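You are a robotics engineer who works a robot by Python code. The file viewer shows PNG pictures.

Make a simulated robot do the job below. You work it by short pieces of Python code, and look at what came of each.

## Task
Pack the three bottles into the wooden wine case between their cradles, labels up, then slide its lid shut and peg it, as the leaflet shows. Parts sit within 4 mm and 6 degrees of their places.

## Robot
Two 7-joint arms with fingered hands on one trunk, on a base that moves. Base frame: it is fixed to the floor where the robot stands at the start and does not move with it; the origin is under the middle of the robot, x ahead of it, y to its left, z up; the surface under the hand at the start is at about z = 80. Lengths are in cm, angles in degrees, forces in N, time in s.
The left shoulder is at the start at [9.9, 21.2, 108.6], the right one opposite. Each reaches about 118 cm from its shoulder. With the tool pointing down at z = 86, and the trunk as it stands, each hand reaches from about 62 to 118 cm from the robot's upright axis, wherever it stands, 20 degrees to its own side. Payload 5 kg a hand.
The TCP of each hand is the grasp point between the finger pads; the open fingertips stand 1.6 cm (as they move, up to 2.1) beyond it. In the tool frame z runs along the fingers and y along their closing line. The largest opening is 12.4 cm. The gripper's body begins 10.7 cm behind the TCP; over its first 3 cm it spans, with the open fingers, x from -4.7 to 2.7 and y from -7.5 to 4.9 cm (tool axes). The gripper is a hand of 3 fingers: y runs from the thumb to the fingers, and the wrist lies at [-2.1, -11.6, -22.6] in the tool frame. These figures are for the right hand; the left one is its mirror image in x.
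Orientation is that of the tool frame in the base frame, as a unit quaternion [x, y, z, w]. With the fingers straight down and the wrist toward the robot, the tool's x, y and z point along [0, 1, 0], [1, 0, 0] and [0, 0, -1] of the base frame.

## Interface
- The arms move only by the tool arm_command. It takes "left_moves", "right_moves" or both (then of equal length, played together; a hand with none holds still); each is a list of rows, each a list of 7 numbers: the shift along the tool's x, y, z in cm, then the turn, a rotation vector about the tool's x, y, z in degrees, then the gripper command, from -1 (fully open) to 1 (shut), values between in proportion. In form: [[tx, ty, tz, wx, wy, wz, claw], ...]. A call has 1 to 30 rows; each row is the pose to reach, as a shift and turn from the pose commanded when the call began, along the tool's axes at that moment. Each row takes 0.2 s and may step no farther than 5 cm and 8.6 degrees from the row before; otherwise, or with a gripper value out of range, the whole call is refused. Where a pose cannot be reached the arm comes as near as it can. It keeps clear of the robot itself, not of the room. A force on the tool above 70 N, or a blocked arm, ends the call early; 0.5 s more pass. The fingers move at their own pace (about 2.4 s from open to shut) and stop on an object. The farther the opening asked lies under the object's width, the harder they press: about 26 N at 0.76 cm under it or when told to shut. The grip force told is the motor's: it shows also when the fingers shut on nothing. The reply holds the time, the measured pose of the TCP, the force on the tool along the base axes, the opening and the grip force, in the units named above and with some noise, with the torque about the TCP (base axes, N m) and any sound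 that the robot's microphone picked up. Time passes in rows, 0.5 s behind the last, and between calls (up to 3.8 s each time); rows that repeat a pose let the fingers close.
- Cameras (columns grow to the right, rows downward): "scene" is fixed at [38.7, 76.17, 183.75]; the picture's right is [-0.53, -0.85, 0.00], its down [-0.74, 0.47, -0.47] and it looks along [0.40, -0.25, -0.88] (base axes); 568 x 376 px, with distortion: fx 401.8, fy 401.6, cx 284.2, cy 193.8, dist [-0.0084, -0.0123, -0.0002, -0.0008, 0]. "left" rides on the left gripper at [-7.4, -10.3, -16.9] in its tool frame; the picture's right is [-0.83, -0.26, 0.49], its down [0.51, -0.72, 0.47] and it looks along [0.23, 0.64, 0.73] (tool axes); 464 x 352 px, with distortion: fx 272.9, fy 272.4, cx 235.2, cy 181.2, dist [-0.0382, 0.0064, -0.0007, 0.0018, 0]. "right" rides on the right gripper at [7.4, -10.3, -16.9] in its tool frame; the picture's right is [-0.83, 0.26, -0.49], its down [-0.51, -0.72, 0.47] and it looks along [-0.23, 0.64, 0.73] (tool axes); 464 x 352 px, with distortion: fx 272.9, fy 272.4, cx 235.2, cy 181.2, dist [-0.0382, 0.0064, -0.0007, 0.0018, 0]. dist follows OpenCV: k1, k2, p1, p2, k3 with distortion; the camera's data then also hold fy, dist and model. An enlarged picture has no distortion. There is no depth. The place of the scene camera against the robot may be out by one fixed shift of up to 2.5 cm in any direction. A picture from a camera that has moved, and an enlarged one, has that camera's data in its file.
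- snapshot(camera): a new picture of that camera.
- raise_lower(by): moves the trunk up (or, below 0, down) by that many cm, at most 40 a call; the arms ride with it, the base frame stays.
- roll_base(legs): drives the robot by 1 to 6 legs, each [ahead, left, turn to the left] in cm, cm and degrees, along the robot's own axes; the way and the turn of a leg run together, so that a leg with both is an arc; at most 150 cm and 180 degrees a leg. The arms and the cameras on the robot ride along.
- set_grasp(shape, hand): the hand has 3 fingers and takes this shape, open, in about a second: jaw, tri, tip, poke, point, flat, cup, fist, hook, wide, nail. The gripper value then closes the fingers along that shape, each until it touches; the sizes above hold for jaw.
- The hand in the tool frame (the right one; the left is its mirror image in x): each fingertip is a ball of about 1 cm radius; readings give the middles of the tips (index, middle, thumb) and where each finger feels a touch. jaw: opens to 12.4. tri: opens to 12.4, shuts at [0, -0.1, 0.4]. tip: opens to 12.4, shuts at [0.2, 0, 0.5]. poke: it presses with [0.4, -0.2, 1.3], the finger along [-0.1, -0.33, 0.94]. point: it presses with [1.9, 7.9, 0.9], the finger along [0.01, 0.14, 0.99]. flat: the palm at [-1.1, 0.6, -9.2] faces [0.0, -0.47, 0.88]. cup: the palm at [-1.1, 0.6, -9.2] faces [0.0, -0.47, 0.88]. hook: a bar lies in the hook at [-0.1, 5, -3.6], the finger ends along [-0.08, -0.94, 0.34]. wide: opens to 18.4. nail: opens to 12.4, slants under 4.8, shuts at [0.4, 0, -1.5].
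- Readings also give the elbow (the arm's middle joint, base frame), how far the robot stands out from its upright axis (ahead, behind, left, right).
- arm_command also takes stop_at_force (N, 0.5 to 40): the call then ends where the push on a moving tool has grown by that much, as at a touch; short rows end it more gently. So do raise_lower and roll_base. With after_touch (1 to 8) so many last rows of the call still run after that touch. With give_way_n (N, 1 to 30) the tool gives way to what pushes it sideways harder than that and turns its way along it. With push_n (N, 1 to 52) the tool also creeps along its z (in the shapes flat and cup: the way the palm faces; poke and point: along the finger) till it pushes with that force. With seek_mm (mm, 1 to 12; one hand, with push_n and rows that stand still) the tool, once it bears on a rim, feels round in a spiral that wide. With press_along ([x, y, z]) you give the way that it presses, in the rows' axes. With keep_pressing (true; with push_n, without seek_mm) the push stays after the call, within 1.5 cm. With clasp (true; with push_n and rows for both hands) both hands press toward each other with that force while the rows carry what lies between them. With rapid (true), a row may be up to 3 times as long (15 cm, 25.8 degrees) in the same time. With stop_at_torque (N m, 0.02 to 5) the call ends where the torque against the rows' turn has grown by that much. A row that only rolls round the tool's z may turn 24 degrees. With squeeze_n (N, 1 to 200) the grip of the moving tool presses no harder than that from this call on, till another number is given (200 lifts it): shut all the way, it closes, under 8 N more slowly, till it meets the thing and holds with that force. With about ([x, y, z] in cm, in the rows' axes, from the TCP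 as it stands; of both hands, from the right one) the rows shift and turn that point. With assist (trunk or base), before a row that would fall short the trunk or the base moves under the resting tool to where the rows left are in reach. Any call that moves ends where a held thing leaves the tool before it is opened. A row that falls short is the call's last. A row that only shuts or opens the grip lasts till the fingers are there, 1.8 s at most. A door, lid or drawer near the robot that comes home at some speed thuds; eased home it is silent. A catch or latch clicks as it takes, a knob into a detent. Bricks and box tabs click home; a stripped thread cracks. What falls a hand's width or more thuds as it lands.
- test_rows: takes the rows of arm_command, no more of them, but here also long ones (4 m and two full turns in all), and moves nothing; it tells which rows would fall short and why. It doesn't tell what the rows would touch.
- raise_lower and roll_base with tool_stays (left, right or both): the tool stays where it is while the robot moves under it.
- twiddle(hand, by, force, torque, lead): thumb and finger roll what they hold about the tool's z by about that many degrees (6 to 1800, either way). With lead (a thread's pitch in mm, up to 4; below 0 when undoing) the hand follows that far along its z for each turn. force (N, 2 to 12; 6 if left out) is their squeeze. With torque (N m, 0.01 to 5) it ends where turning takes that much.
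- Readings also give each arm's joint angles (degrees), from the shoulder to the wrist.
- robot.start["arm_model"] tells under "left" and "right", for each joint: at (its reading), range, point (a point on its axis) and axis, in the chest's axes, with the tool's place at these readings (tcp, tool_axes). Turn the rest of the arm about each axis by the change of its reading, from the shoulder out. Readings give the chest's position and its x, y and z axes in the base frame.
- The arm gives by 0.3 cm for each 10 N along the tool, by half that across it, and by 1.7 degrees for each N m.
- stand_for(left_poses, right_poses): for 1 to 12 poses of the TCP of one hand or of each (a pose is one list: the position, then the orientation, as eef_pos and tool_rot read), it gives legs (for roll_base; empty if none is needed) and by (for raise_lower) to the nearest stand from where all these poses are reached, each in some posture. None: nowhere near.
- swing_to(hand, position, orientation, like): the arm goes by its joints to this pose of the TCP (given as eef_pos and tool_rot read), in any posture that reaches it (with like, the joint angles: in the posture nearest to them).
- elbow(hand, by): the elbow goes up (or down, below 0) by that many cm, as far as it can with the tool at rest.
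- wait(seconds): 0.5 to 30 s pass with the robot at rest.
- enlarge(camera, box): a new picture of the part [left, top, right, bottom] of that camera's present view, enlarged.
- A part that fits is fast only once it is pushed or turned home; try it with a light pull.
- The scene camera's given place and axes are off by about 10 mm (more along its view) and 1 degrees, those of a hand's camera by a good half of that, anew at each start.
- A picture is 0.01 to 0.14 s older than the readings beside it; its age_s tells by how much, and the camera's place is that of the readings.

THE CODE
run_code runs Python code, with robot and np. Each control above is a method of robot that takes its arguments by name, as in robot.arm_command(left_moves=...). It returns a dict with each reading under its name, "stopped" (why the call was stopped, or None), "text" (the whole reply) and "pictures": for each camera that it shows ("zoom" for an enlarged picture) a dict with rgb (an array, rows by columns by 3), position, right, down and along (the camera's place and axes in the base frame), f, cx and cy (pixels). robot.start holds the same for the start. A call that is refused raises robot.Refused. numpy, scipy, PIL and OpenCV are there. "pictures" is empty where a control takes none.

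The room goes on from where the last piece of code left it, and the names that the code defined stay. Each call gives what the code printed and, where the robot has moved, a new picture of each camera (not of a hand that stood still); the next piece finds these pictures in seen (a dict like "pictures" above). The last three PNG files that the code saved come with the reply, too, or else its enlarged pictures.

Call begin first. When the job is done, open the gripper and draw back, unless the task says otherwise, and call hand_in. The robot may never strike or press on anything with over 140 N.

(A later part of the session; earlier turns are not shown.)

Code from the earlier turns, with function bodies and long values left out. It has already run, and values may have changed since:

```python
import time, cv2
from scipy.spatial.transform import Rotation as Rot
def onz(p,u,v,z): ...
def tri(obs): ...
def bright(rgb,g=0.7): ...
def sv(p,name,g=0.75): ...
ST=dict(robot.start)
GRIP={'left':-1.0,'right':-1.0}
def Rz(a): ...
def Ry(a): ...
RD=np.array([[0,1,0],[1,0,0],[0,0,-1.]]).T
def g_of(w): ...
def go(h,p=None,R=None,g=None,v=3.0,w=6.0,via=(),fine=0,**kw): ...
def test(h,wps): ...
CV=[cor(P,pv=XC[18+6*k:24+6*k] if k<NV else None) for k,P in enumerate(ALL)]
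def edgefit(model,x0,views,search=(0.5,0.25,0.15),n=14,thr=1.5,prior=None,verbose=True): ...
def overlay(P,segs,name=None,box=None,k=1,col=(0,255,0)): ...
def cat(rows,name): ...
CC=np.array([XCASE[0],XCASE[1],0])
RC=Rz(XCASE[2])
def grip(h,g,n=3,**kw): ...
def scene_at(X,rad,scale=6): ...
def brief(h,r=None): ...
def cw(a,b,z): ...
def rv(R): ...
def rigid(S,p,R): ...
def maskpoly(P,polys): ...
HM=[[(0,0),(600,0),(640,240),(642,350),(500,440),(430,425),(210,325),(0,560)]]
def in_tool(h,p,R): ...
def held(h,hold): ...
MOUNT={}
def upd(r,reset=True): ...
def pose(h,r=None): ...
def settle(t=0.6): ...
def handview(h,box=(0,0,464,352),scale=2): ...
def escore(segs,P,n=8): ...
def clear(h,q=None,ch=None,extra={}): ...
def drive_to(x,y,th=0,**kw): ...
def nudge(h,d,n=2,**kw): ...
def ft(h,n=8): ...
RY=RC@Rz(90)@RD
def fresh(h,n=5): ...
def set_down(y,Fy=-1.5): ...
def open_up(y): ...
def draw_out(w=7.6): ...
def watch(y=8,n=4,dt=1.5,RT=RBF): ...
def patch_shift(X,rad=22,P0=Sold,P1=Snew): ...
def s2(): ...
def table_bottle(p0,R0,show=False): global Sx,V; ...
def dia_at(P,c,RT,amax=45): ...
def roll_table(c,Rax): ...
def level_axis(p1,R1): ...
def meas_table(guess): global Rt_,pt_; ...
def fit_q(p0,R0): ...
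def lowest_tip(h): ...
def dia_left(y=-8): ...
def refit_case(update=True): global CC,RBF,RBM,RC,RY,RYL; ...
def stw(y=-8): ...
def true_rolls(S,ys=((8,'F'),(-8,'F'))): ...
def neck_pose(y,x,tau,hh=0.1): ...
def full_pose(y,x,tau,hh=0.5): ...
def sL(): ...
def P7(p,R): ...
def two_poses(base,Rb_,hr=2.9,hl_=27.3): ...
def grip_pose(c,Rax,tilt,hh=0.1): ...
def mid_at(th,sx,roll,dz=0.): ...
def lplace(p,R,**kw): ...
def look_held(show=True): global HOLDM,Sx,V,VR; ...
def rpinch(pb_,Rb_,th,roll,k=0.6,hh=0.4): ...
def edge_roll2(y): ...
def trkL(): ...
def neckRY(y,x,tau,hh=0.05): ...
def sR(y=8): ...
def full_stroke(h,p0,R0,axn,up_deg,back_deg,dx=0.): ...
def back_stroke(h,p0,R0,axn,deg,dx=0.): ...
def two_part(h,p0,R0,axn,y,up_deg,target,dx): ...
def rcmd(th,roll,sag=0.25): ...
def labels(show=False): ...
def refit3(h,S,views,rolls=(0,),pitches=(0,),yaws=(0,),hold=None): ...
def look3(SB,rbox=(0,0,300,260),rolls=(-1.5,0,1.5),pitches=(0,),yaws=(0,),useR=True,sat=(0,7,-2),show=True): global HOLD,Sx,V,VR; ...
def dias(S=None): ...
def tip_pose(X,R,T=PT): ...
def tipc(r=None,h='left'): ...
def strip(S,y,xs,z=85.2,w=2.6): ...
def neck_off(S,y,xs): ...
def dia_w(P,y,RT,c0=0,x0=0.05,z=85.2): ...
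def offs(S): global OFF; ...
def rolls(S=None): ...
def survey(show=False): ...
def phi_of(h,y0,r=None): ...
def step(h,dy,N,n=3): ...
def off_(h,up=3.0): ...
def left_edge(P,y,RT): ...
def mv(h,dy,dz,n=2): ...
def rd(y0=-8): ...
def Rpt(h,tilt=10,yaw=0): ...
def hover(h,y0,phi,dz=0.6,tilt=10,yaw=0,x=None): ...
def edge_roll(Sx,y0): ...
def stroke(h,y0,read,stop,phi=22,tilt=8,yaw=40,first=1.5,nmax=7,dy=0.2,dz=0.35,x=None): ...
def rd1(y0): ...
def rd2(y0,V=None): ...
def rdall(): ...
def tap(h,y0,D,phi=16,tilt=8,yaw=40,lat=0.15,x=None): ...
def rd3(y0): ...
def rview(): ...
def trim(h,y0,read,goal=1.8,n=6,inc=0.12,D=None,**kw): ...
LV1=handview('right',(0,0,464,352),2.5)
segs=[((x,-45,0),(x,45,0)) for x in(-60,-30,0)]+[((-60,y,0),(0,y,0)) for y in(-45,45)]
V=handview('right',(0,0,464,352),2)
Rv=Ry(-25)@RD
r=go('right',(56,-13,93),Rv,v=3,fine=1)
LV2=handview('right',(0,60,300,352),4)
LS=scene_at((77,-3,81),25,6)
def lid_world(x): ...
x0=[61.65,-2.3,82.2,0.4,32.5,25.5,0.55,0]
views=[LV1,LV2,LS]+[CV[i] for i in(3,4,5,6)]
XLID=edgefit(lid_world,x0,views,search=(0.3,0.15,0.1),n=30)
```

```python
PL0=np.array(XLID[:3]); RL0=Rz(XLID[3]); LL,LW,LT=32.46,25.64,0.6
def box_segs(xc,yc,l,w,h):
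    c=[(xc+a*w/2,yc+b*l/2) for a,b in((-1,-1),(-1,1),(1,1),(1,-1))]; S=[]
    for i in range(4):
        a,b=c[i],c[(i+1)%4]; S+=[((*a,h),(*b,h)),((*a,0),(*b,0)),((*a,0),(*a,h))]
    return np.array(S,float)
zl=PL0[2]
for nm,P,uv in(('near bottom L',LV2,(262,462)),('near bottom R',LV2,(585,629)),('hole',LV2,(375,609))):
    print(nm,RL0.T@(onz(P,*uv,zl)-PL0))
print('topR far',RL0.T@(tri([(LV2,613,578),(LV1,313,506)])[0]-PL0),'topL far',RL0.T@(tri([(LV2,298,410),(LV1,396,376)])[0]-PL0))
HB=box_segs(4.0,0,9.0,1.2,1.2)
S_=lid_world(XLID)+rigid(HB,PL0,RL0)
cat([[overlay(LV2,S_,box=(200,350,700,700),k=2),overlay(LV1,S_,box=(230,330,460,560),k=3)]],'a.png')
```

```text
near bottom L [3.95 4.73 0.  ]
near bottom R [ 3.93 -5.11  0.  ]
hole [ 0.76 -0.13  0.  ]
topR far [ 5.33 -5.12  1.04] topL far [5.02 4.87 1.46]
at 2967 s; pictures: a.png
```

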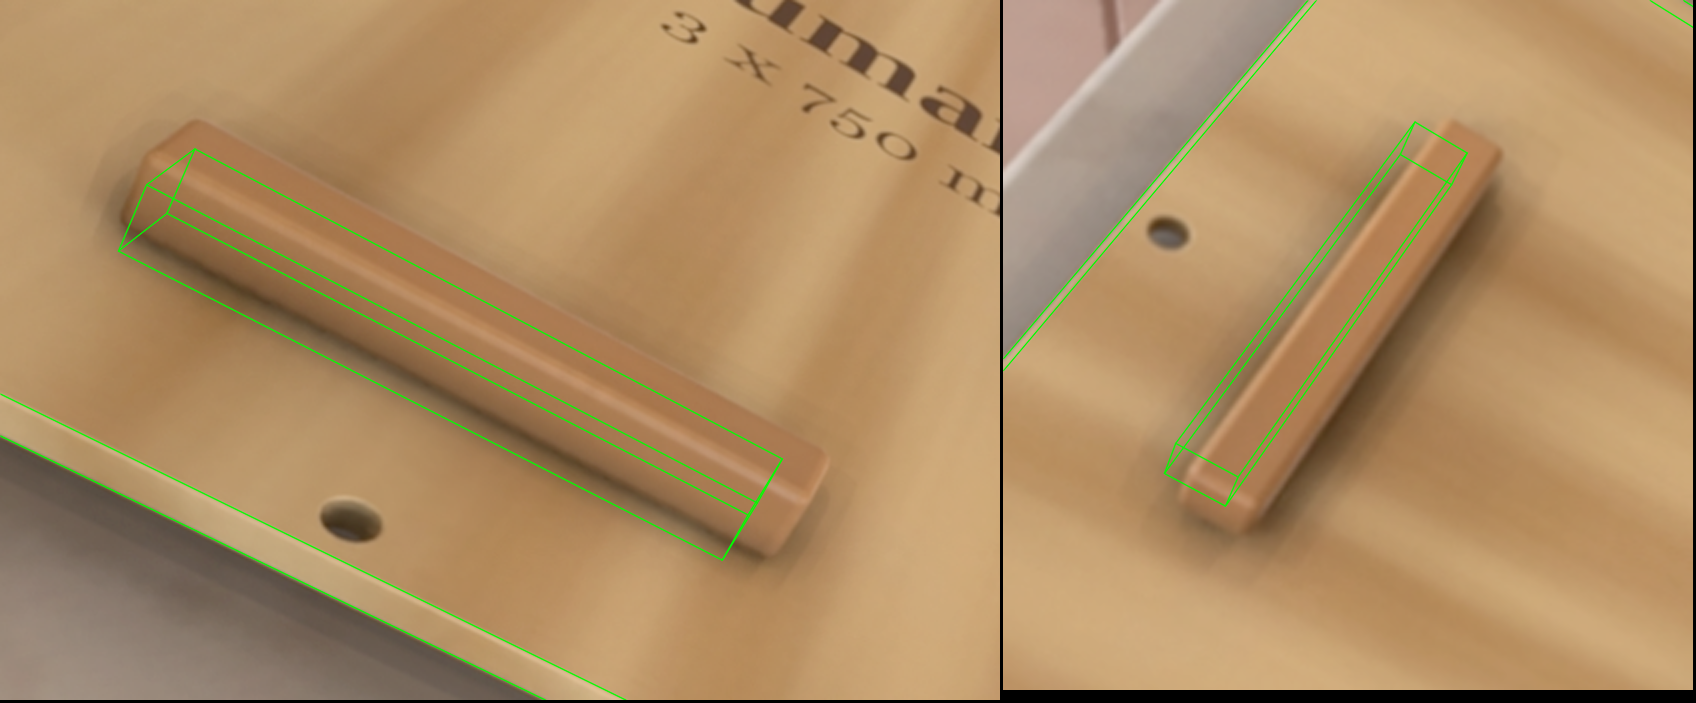

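```python
HB=box_segs(4.6,0,10.0,1.4,1.35)
Rv=Ry(-40)@RD
def zoomat(h,X,rad=2.0,scale=6):
    p,R=pose(h); Rc=R@MOUNT[h][1]; c=p+R@MOUNT[h][0]; d=Rc.T@(X-c); u=235.2+272.9*d[0]/d[2]; v=181.2+272.4*d[1]/d[2]; r=max(rad*273/d[2],20)
    b=[int(max(0,u-r)),int(max(0,v-r)),int(min(464,u+r)),int(min(352,v+r))]; return handview(h,b,scale)
def mouth_segs(z0=90.03,z1=90.75,yg=12.92):
    S=[]
    for s in(1,-1):
        pts=[(12.3,89),(12.3,z0),(yg,z0),(yg,z1),(12.3,z1),(12.3,91.25),(13.33,91.25),(13.33,89)]
        S+=[((-17.06,s*a[0],a[1]),(-17.06,s*b[0],b[1])) for a,b in zip(pts[:-1],pts[1:])]
    return np.array(S,float)
GM=[]
for s in(-1,1):
    X=cw(-17.06,s*12.7,90.4)
    r=go('right',X+[-5,-9,3],Rv,via=[(X+[-9,-9,6],Rv)],v=3,fine=1); assert not r['stopped']; fresh('right',4)
    GM.append(zoomat('right',X,2.2))
print(clear('right'))
cat([[cv2.resize(bright(g['rgb']),None,fx=2,fy=2,interpolation=cv2.INTER_CUBIC) for g in GM],[overlay(g,rigid(mouth_segs(),CC,RC),k=2) for g in GM]],'a.png')
```

```text
* right hand out of reach, approached as far as the arm can row 9 (row 9: the arm would meet the other arm; short by 1.5 cm and 0.0 degrees)
STOPPED: right hand out of reach, approached as far as the arm can
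Traceback (most recent call last):
  File "code284", line 15, in <module>
    r=go('right',X+[-5,-9,3],Rv,via=[(X+[-9,-9,6],Rv)],v=3,fine=1); assert not r['stopped']; fresh('right',4)
                                                                           ^^^^^^^^^^^^^^^^
AssertionError
at 2975 s; pictures: scene, right, 6881_zoom.png
```

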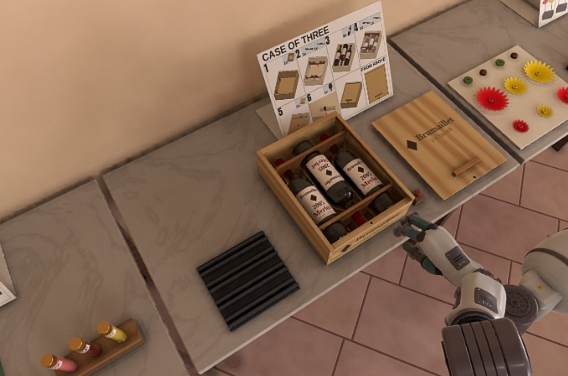

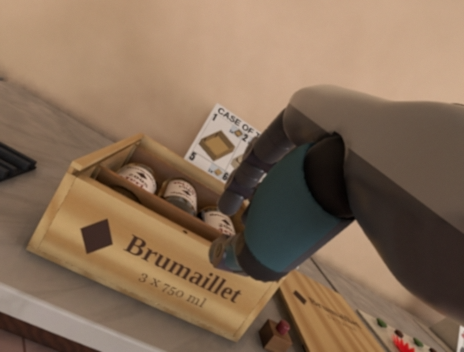

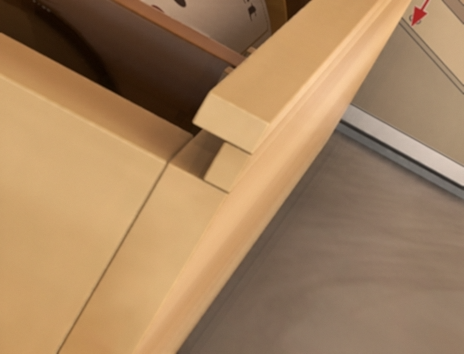

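```python
r=upd(robot.set_grasp(shape='jaw',hand='left')); GRIP['left']=-1
fresh('left',2)
r=go('left',(38,72,108),Rz(10)@RD,g=g_of(6),v=3); assert not r['stopped']; print(brief('left'))
fresh('right',2)
X=cw(-17.06,12.7,90.4)
r=go('right',X+[-7,-12,3],Rv,via=[(X+[-9,-12,6],Rv)],v=3,fine=1); print(r['stopped']); fresh('right',4)
GM.append(zoomat('right',X,2.2)); print([g['position'] for g in GM])
cat([[cv2.resize(bright(g['rgb']),None,fx=2,fy=2,interpolation=cv2.INTER_CUBIC) for g in GM],[overlay(g,rigid(mouth_segs(),CC,RC),k=2) for g in GM]],'a.png')
```

```text
left p=[ 38.3   71.91 107.75] z=[-0. -0. -1.] y=[ 0.99  0.17 -0.  ] F=[0.4, -0.1, -0.8] T=[0.0, 0.03, 0.02] open=5.89 gf=0.1 q=[79.8, 94.1, -40.5, 87.3, 89.1, -62.7, 5.2] touch=None stop=None
None
[array([39.41, 19.87, 99.33]), array([36.79, 42.3 , 99.37])]
at 2986 s; pictures: scene, right, left, a.png
```

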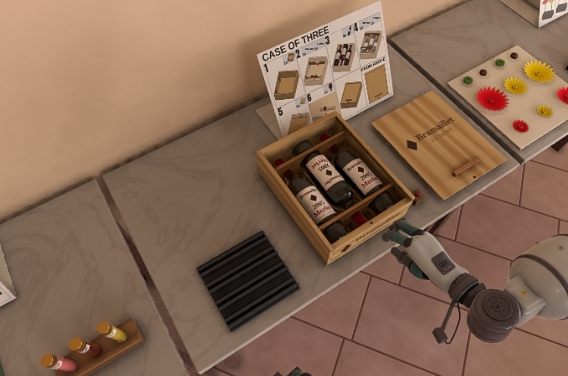

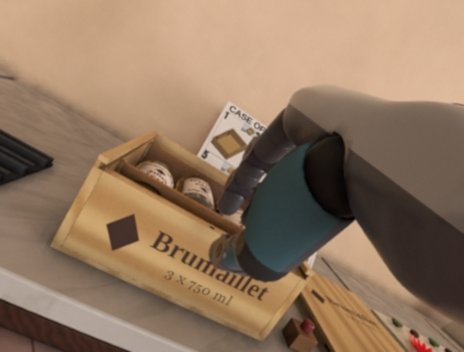

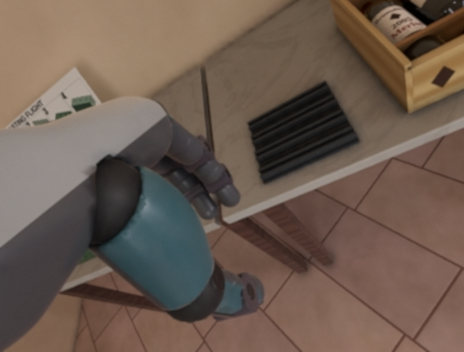

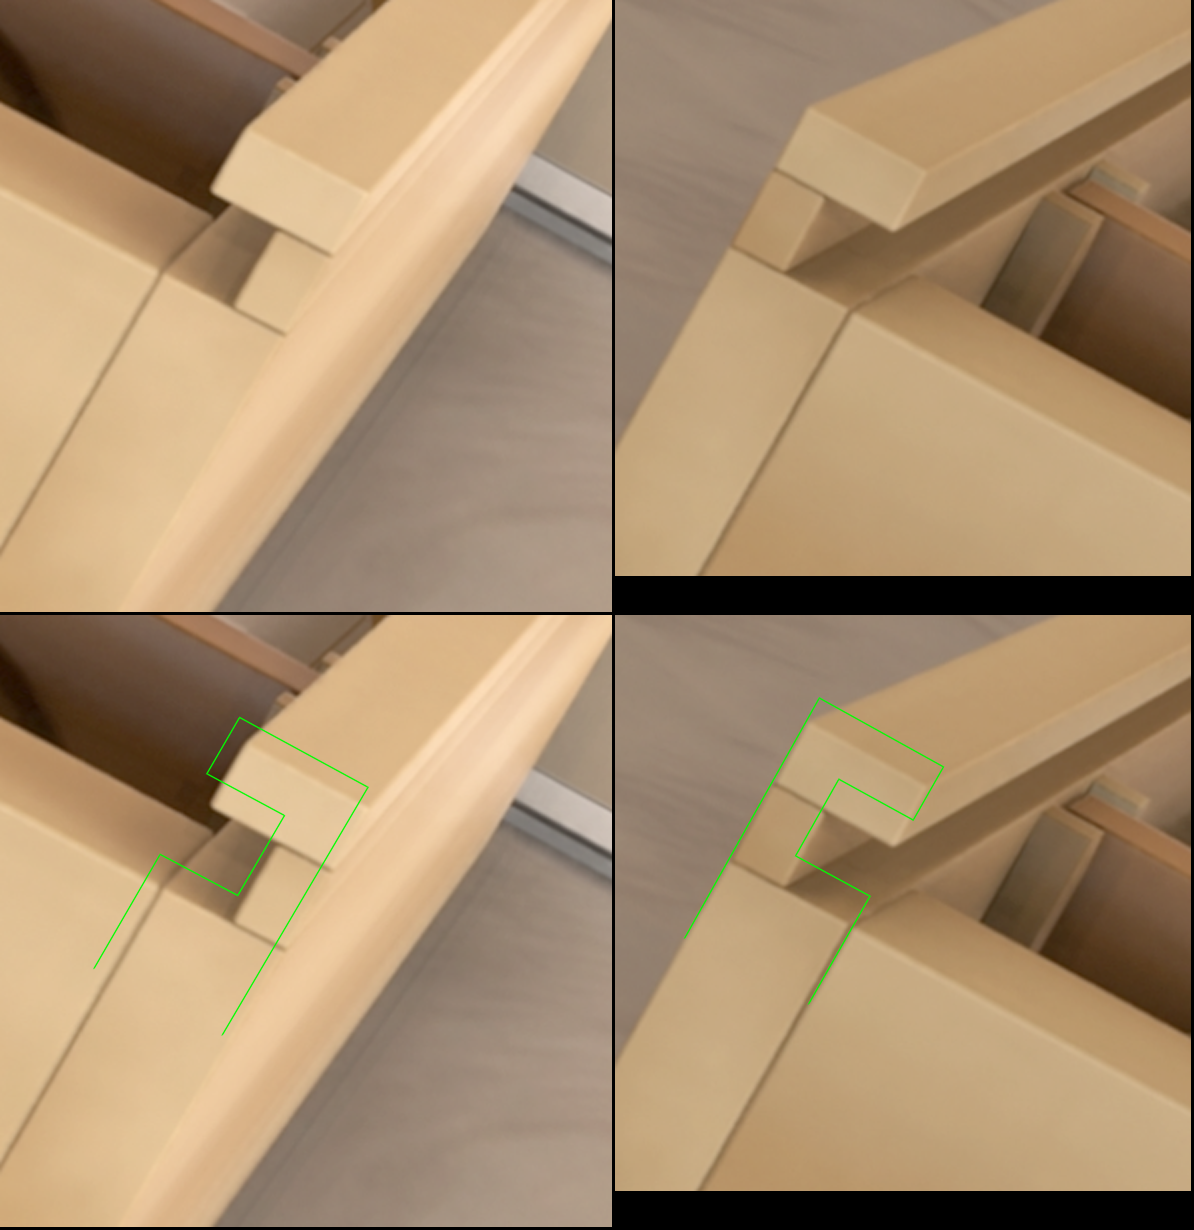

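```python
r=go('right',(74,-21,97),RY,via=[((50,20,100),Rv),((58,-15,103),Rz(45)@RD)],v=3); print(r['stopped'],clear('right'))
def lid_segs(T=LT):
    w=LW/2; S=[((0,-w,0),(0,w,0)),((LL,-w,0),(LL,w,0))]
    for y in(w,-w): S+=[((0,y,0),(LL/2,y,0)),((LL/2,y,0),(LL,y,0))]
    return np.array(S,float)
def lw(*a): return PL0+RL0@np.array(a,float)
RG=RL0@Ry(-11)@RD
mid=lw(2.65,0,0.38)      # midway between thumb and finger tip centres when shut on the lid
PG=mid-RG@[0,0,0.42]
fresh('left',2)
print(test('left',[(PG+[0,0,15],RG),(PG,RG),(PG+[0,0,10],RG),(cw(-48,0,91),RG),(cw(-14,0,91),RG)]))
r=go('left',PG+[0,0,6],RG,g=g_of(7.0),via=[((45,20,108),RD),(PG+[-3,0,18],RG)],v=3,fine=1); assert not r['stopped']
fresh('left',3); fresh('right',3); print(brief('left'),ST['left_fingertips'],clear('left'))
VR=handview('right',(0,40,260,300),3); sv(VR,'a.png')
```

```text
* right hand out of reach, approached as far as the arm can row 16 (row 16: the arm is stretched; short by 0.7 cm and 2.0 degrees)
STOPPED: right hand out of reach, approached as far as the arm can
right hand out of reach, approached as far as the arm can {}
every row is in reach
left fingertips at the last pose, as now bent (base frame): [[70.7, 34.7, 91.5], [70.8, 37.0, 91.5], [62.9, 35.4, 90.1]]
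left p=[64.14 -2.26 89.09] z=[ 0.19  0.   -0.98] y=[0.98 0.01 0.19] F=[-0.02, -0.14, 0.21] T=[0.03, 0.0, 0.02] open=6.82 gf=0.0 q=[93.1, 26.4, -65.0, 92.1, 25.0, -76.2, 59.4] touch=None stop=None [[-0.8, 4.44, 0.52], [1.43, 4.42, 0.47], [0.02, -4.48, 0.36]] {}
at 3008 s; pictures: scene, right, left, a.png
```

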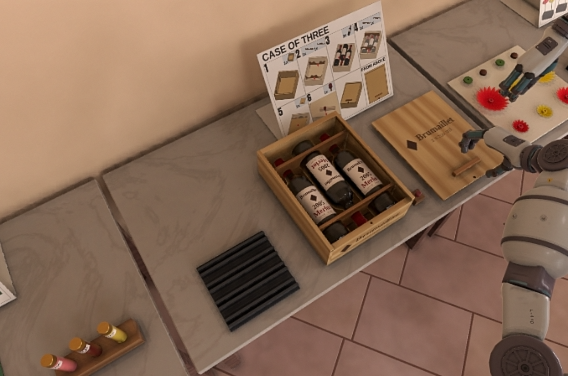

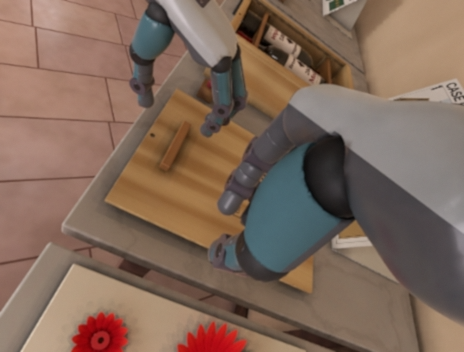

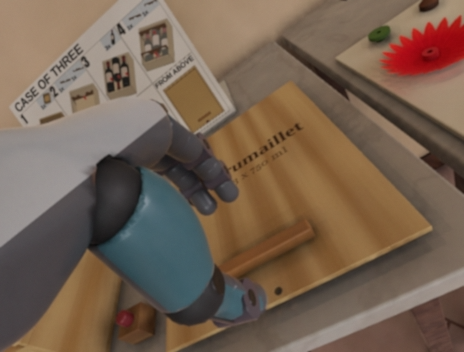

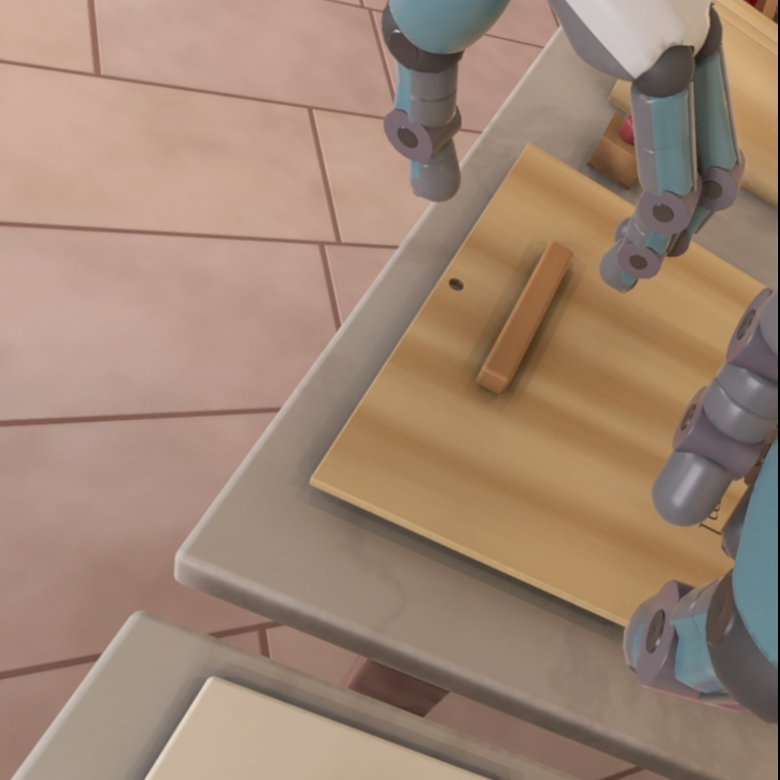

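```python
def tips(h='left',F=None):
    p,R=pose(h); X=[p+R@np.array(t) for t in ST[h+'_fingertips']]; return np.array([F(x) if F else x for x in X]).round(2)
inl=lambda X: RL0.T@(X-PL0)
r=go('left',PG+[0,0,1.2],RG,v=1,fine=1,stop_at_force=3); assert not r['stopped']; fresh('left',2); print(tips('left',inl))
r=go('left',PG+[0,0,-0.7],RG,v=0.2,stop_at_force=2); fresh('left',2); print(r['stopped'],tips('left',inl),brief('left'))
VR=zoomat('right',lw(3,0,1),7); V=handview('left',(140,160,380,352),4); cat([[VR['rgb'],V['rgb']]],'a.png')
```

```text
[[ 6.86 -0.9   2.25]
 [ 6.84  1.33  2.29]
 [-1.93 -0.04  0.69]]
STOPPED: stopped in row 11 (left hand): the force on the tool changed by as much as was asked; the commanded pose now lies on the row's line, as far along as the tool got
stopped in row 11 (left hand): the force on the tool changed by as much as was asked; the commanded pose now lies on the row's line, as far along as the tool got [[ 7.18 -0.6   0.99]
 [ 7.15  1.82  1.04]
 [-1.73  0.27 -0.56]] left p=[64.35 -2.12 82.97] z=[ 0.19  0.   -0.98] y=[0.98 0.   0.19] F=[0.44, 0.06, 0.56] T=[0.02, 0.01, -0.01] open=6.99 gf=0.0 q=[89.5, 26.2, -66.4, 89.7, 21.7, -71.4, 60.4] touch=[None, [1.15, 4.32, 1.65], None] stop=None
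at 3016 s; pictures: scene, left, a.png
```

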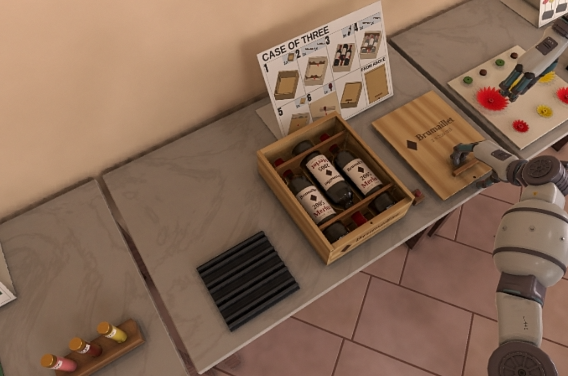

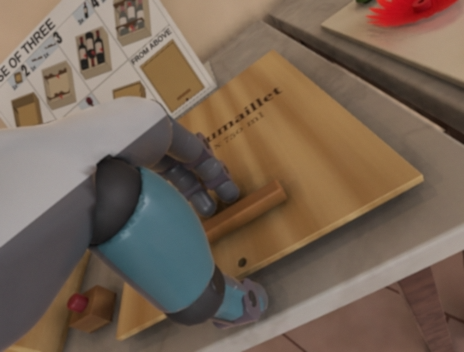

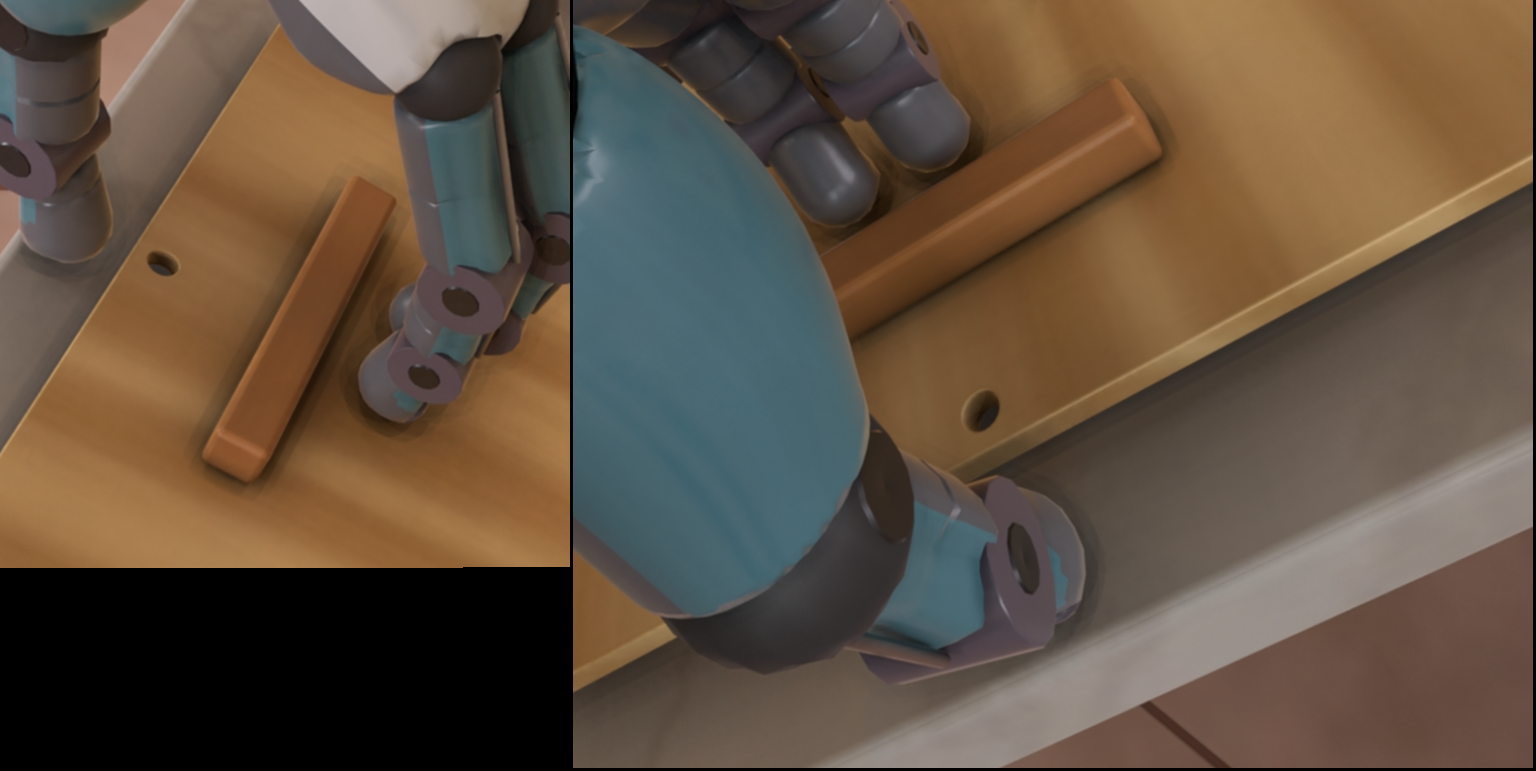

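```python
fresh('left',3); print(tips('left',inl)); t=tips('left',inl)
r=nudge('left',RL0@[2.65-(t[:2,0].mean()+t[2,0])/2,-t[2,1],0.05],2)
r=grip('left',1,8,squeeze_n=200); fresh('left',3); print(tips('left',inl),brief('left'))
F0=ft('left',4); print(F0)
HOLD=in_tool('left',PL0,RL0)
p,R=pose('left'); r=go('left',p+[0,0,2.0],R,v=0.4); assert not r['stopped']
fresh('left',3); print(brief('left'),ST['left_fingertips'],ft('left',4))
VR=handview('right',(60,40,330,330),3); V=handview('left',(140,30,464,352),2.5)
S_=rigid(lid_segs(),*held('left',HOLD))+rigid(HB,*held('left',HOLD)); cat([[overlay(VR,S_),overlay(V,S_)]],'a.png')
```

```text
[[ 7.18 -0.58  0.99]
 [ 7.28  1.67  1.01]
 [-1.73  0.29 -0.56]]
[[ 5.84 -0.85  0.96]
 [ 5.79  1.56  0.98]
 [-0.83  0.11 -0.07]] left p=[64.21 -2.34 83.18] z=[ 0.19 -0.   -0.98] y=[0.98 0.   0.19] F=[1.35, -0.7, 2.93] T=[0.01, 0.1, 0.0] open=4.61 gf=26.1 q=[89.6, 26.1, -66.3, 89.8, 21.8, -71.8, 60.4] touch=[[-0.94, 2.57, 0.29], [1.37, 2.67, 0.82], [-0.07, -2.82, 0.53]] stop=None
(array([ 1.38, -0.12,  2.9 ]), array([0.01, 0.06, 0.  ]))
left p=[64.23 -2.66 85.02] z=[ 0.19  0.01 -0.98] y=[0.98 0.01 0.19] F=[0.09, -0.05, -2.0] T=[0.01, 0.34, -0.01] open=4.38 gf=25.7 q=[90.5, 25.8, -65.5, 90.4, 22.7, -73.8, 59.7] touch=[[-0.75, 2.63, 0.43], [1.43, 2.49, 0.39], [-0.05, -2.71, 0.53]] stop=None [[-0.8, 3.24, 0.6], [1.46, 3.24, 0.47], [-0.07, -3.48, 0.41]] (array([ 0.08, -0.17, -2.29]), array([ 0.  ,  0.31, -0.01]))
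at 3029 s; pictures: scene, left, a.png
```

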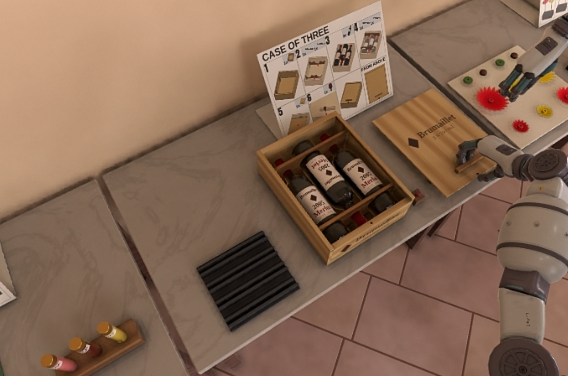

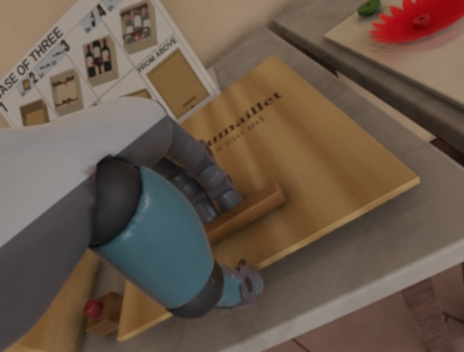

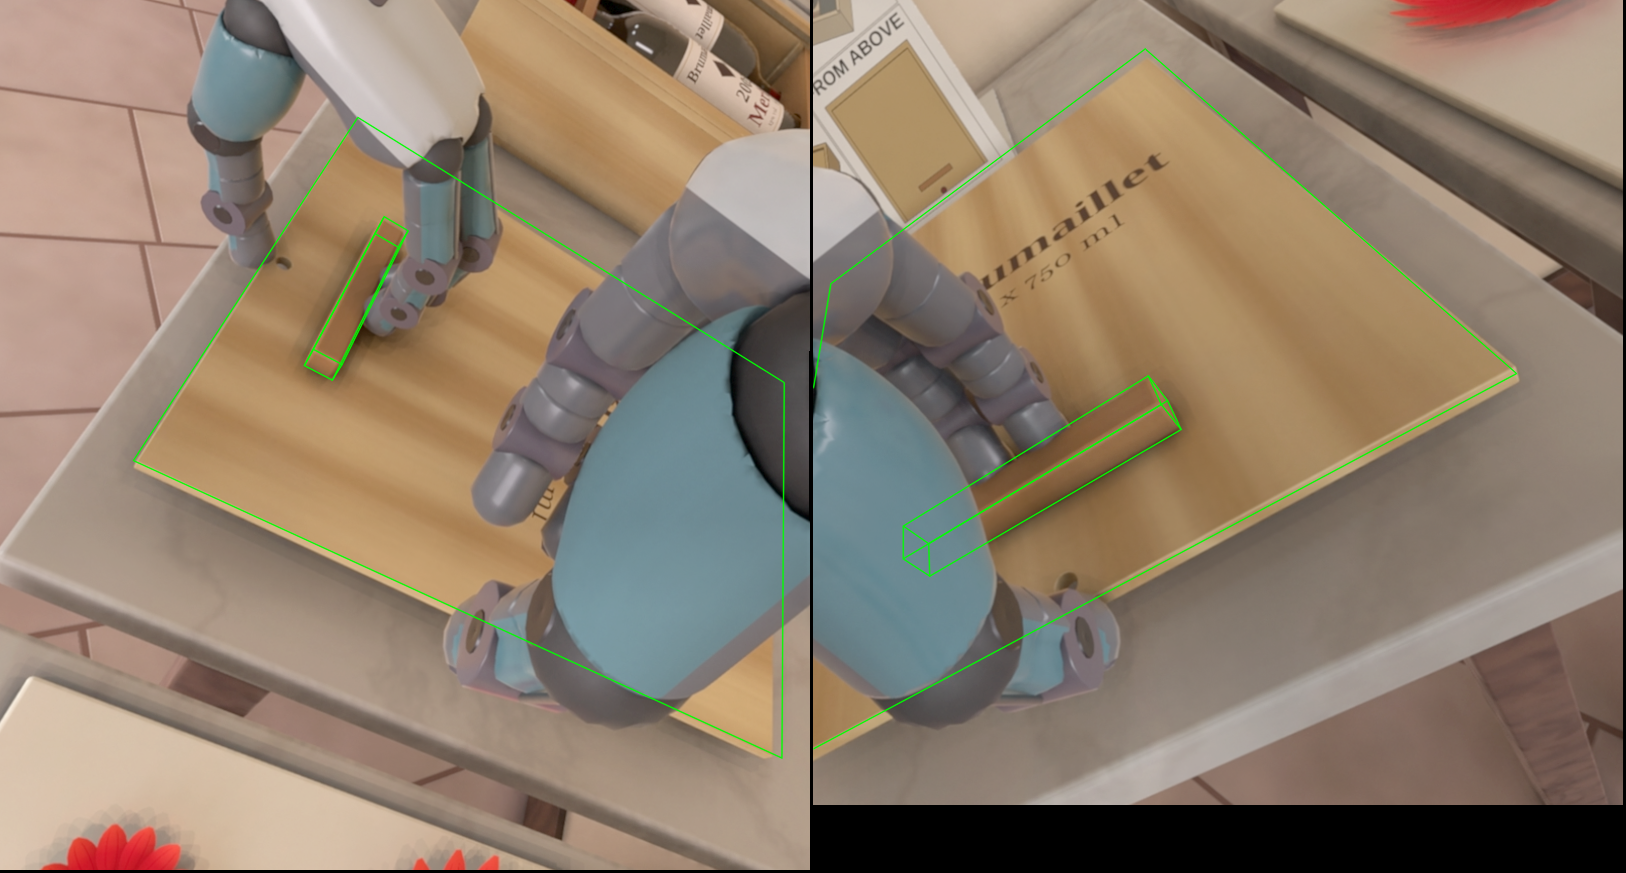

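```python
SLD=lid_segs()
def fit_lid(views,search=(0.6,0.3,0.15,0.1),S=None,verbose=True):
    global HOLD
    S=SLD if S is None else S
    p0,R0=held('left',HOLD); piv=p0+R0@[3,0,0]
    def ps(x): Q=Rot.from_rotvec(np.radians(x[3:])).as_matrix(); return piv+Q@(p0-piv)+x[:3],Q@R0
    x=edgefit(lambda x:rigid(S,*ps(x)),np.zeros(6),views,search=search,n=25,prior=[.3,.3,.3,3,3,3],verbose=verbose)
    p,R=ps(x); HOLD=in_tool('left',p,R); return p,R
def lid_views(rbox=(60,40,330,330)):
    V=handview('left',(140,30,464,352),2.5); maskpoly(V,[(np.array(HM[0])/2.5+[0,120]-[140,30])*2.5])
    p,R=held('left',HOLD); Sx=scene_at(p+R@[16,0,0],24,5); vs=[V,Sx]
    if rbox: vs.append(handview('right',rbox,3))
    return vs
for k in range(2):
    vs=lid_views(); p,R=fit_lid(vs); print(ST['time_s'],p,rv(R),ST['left_fingertips'])
    if k==0: settle(8); fresh('left',3)
S_=rigid(SLD,p,R)+rigid(HB,p,R); cat([[overlay(v,S_) for v in vs]],'a.png')
```

```text
n 181 med 0.51 x [-0.05 -0.14 -0.4  -0.47 -1.04  0.36]
3029.5 [61.59 -2.86 83.71] [-0.19 -0.79  1.07] [[-0.8, 3.24, 0.6], [1.56, 3.28, 0.63], [-0.02, -3.48, 0.4]]
n 196 med 0.63 x [-0.   -0.    0.01  0.19 -0.19  0.05]
3039.0 [61.59 -2.86 83.7 ] [ 0.   -0.96  1.08] [[-0.8, 3.24, 0.6], [1.56, 3.28, 0.63], [-0.02, -3.48, 0.4]]
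at 3039 s; pictures: scene
```

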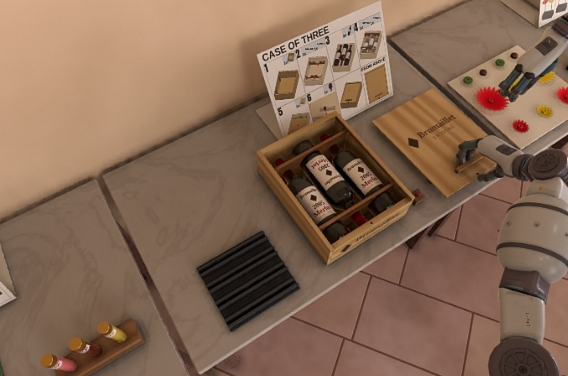

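```python
print([v['rgb'].shape for v in vs])
cat([[overlay(v,S_) for v in vs[:2]],[overlay(vs[2],S_)]],'a.png')
```

```text
[(805, 810, 3), (740, 740, 3), (870, 810, 3)]
at 3039 s; pictures: a.png
```

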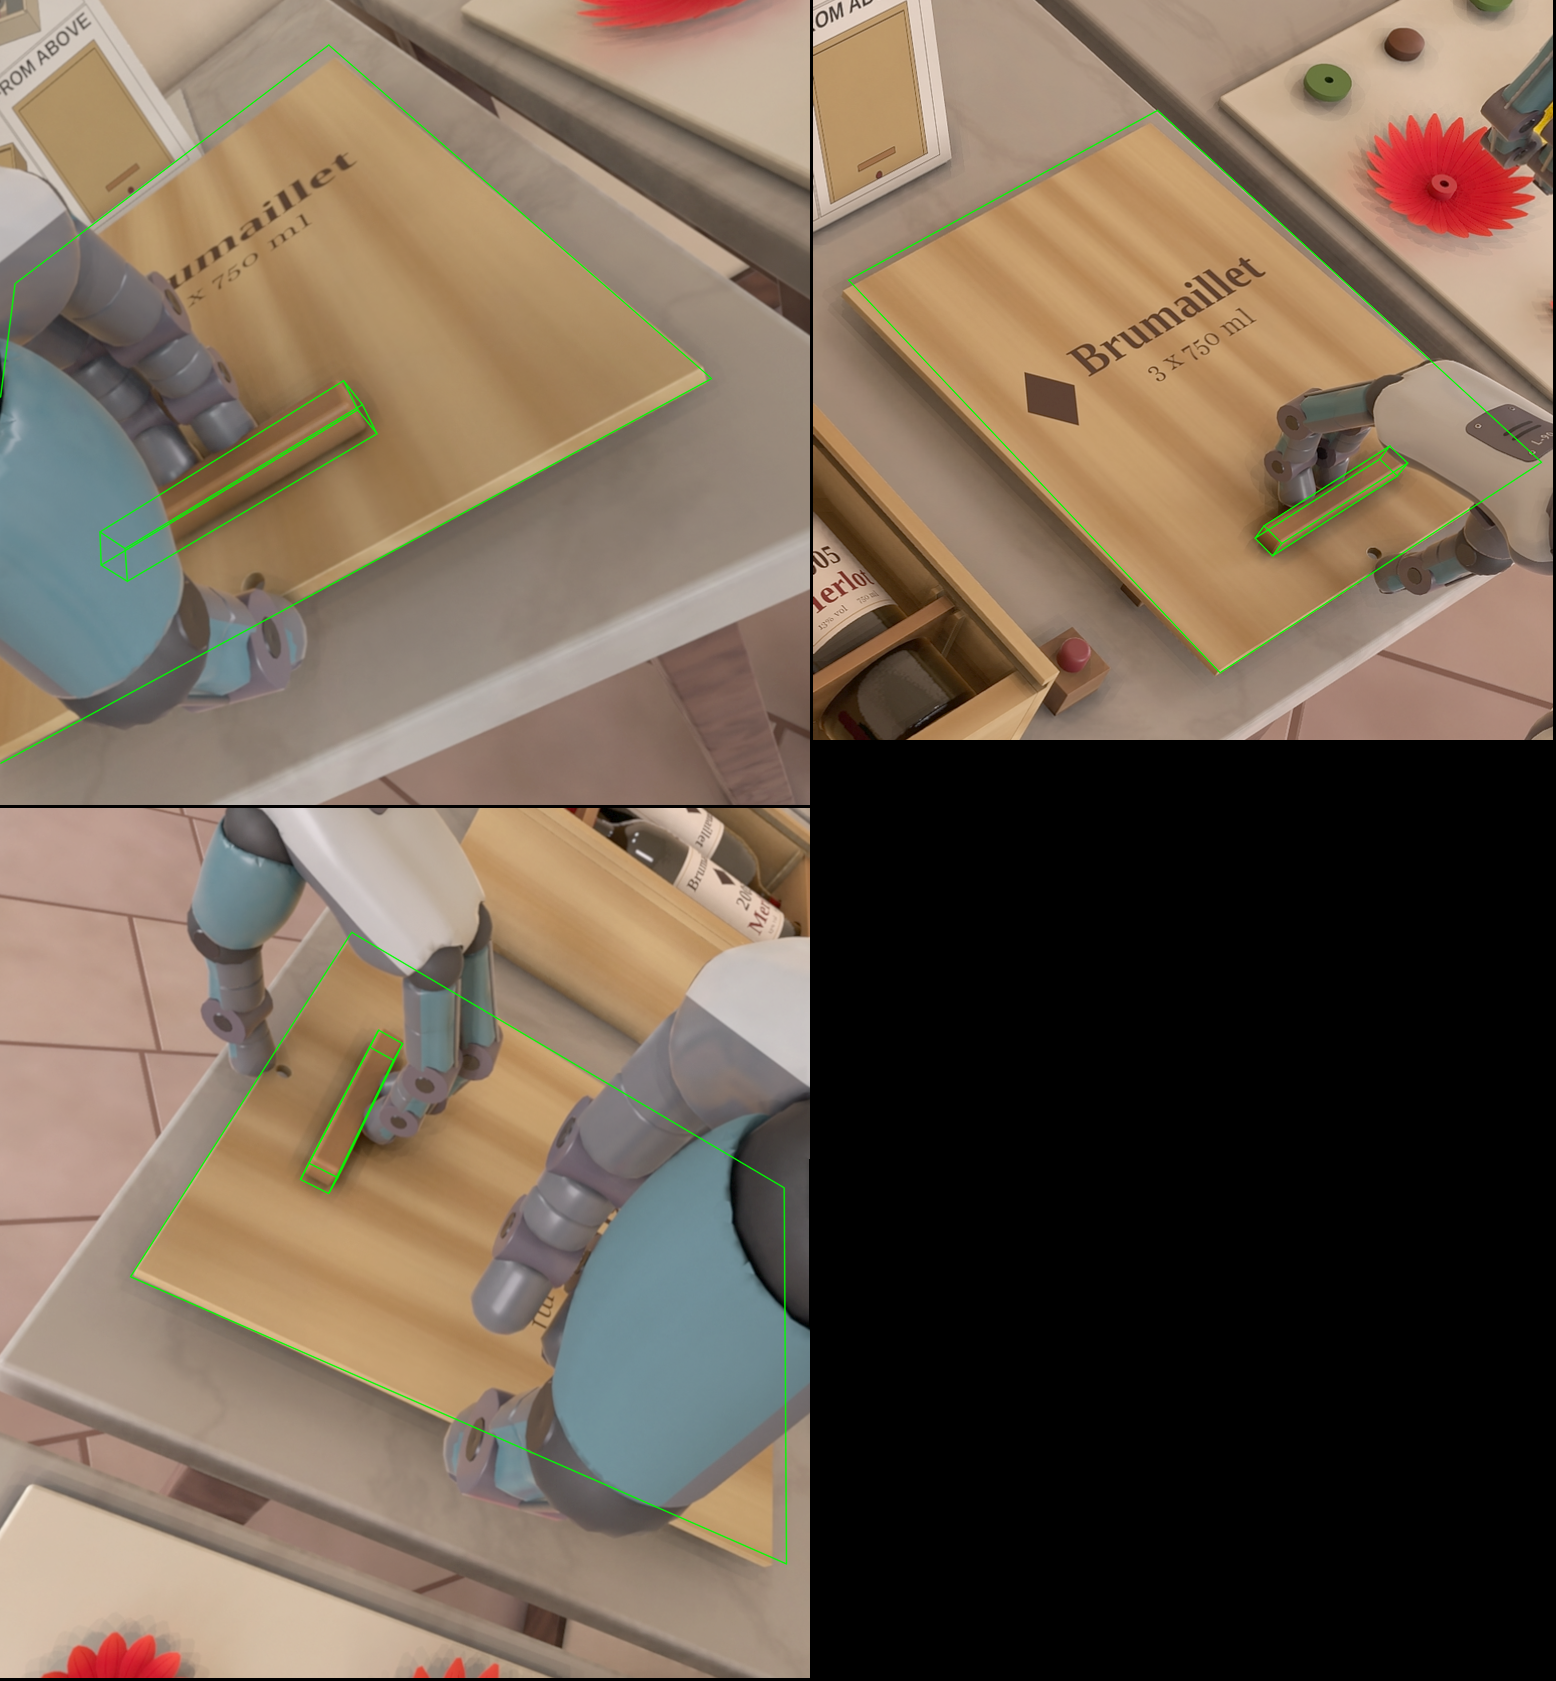

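```python
def lid_model(p,R):
    w=LW/2; f=lambda *a:p+R@np.array(a,float); S=[]; cl=lambda P:R.T@(P['position']-p)
    for z in(0,-LT):
        for x,cond in((0,lambda P:cl(P)[0]<-3),(LL,lambda P:cl(P)[0]>LL+3)):
            for a,b in((-w,0),(0,w)): S.append((f(x,a,z),f(x,b,z))+((cond,) if z else ()))
        for y,cond in((w,lambda P:cl(P)[1]>w+3),(-w,lambda P:cl(P)[1]<-w-3)):
            for a,b in((0,LL/2),(LL/2,LL)): S.append((f(a,y,z),f(b,y,z))+((cond,) if z else ()))
    return S
def vis(S,P): return [s[:2] for s in S if len(s)<3 or s[2](P)]
def fit_lid(views,pitches=(0,),yaws=(0,),rolls_=(0,),hold=None):
    global HOLD
    p0,R0=held('left',hold or HOLD); piv=p0+R0@[3,0,0]
    def ps(x): Q=Rot.from_rotvec(np.radians(x[3:])).as_matrix(); return piv+Q@(p0-piv)+x[:3],Q@R0
    c=[]
    for b in pitches:
      for y in yaws:
        for a in rolls_:
          x=edgefit(lambda x:lid_model(*ps(x)),np.r_[0,0,0,a,b,y],views,search=(0.25,0.12,0.08),n=16,prior=[.3,.3,.3,3,3,3],verbose=False)
          c.append((sum(escore(vis(lid_model(*ps(x)),P),P,n=16) for P in views),x))
    c.sort(key=lambda t:-t[0]); print([int(t[0]) for t in c[:5]],c[0][1])
    p,R=ps(c[0][1]); HOLD=in_tool('left',p,R); return p,R
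HL0=in_tool('left',PL0+[0,-0.3,1.9],RL0)
p,R=fit_lid(vs,pitches=(0.5,1.5,2.5),yaws=(0,0.8),rolls_=(-.7,.7),hold=HL0); print(p,rv(R))
cat([[overlay(v,vis(lid_model(p,R),v)+rigid(HB,p,R)) for v in vs[:2]],[overlay(vs[2],vis(lid_model(p,R),vs[2]))]],'a.png')
```

```text
[23271, 23178, 23164, 23074, 22496] [ 0.02 -0.04 -0.15 -0.66  1.6   0.52]
[61.64 -2.74 84.15] [-0.66  1.6   1.03]
at 3039 s; pictures: a.png
```

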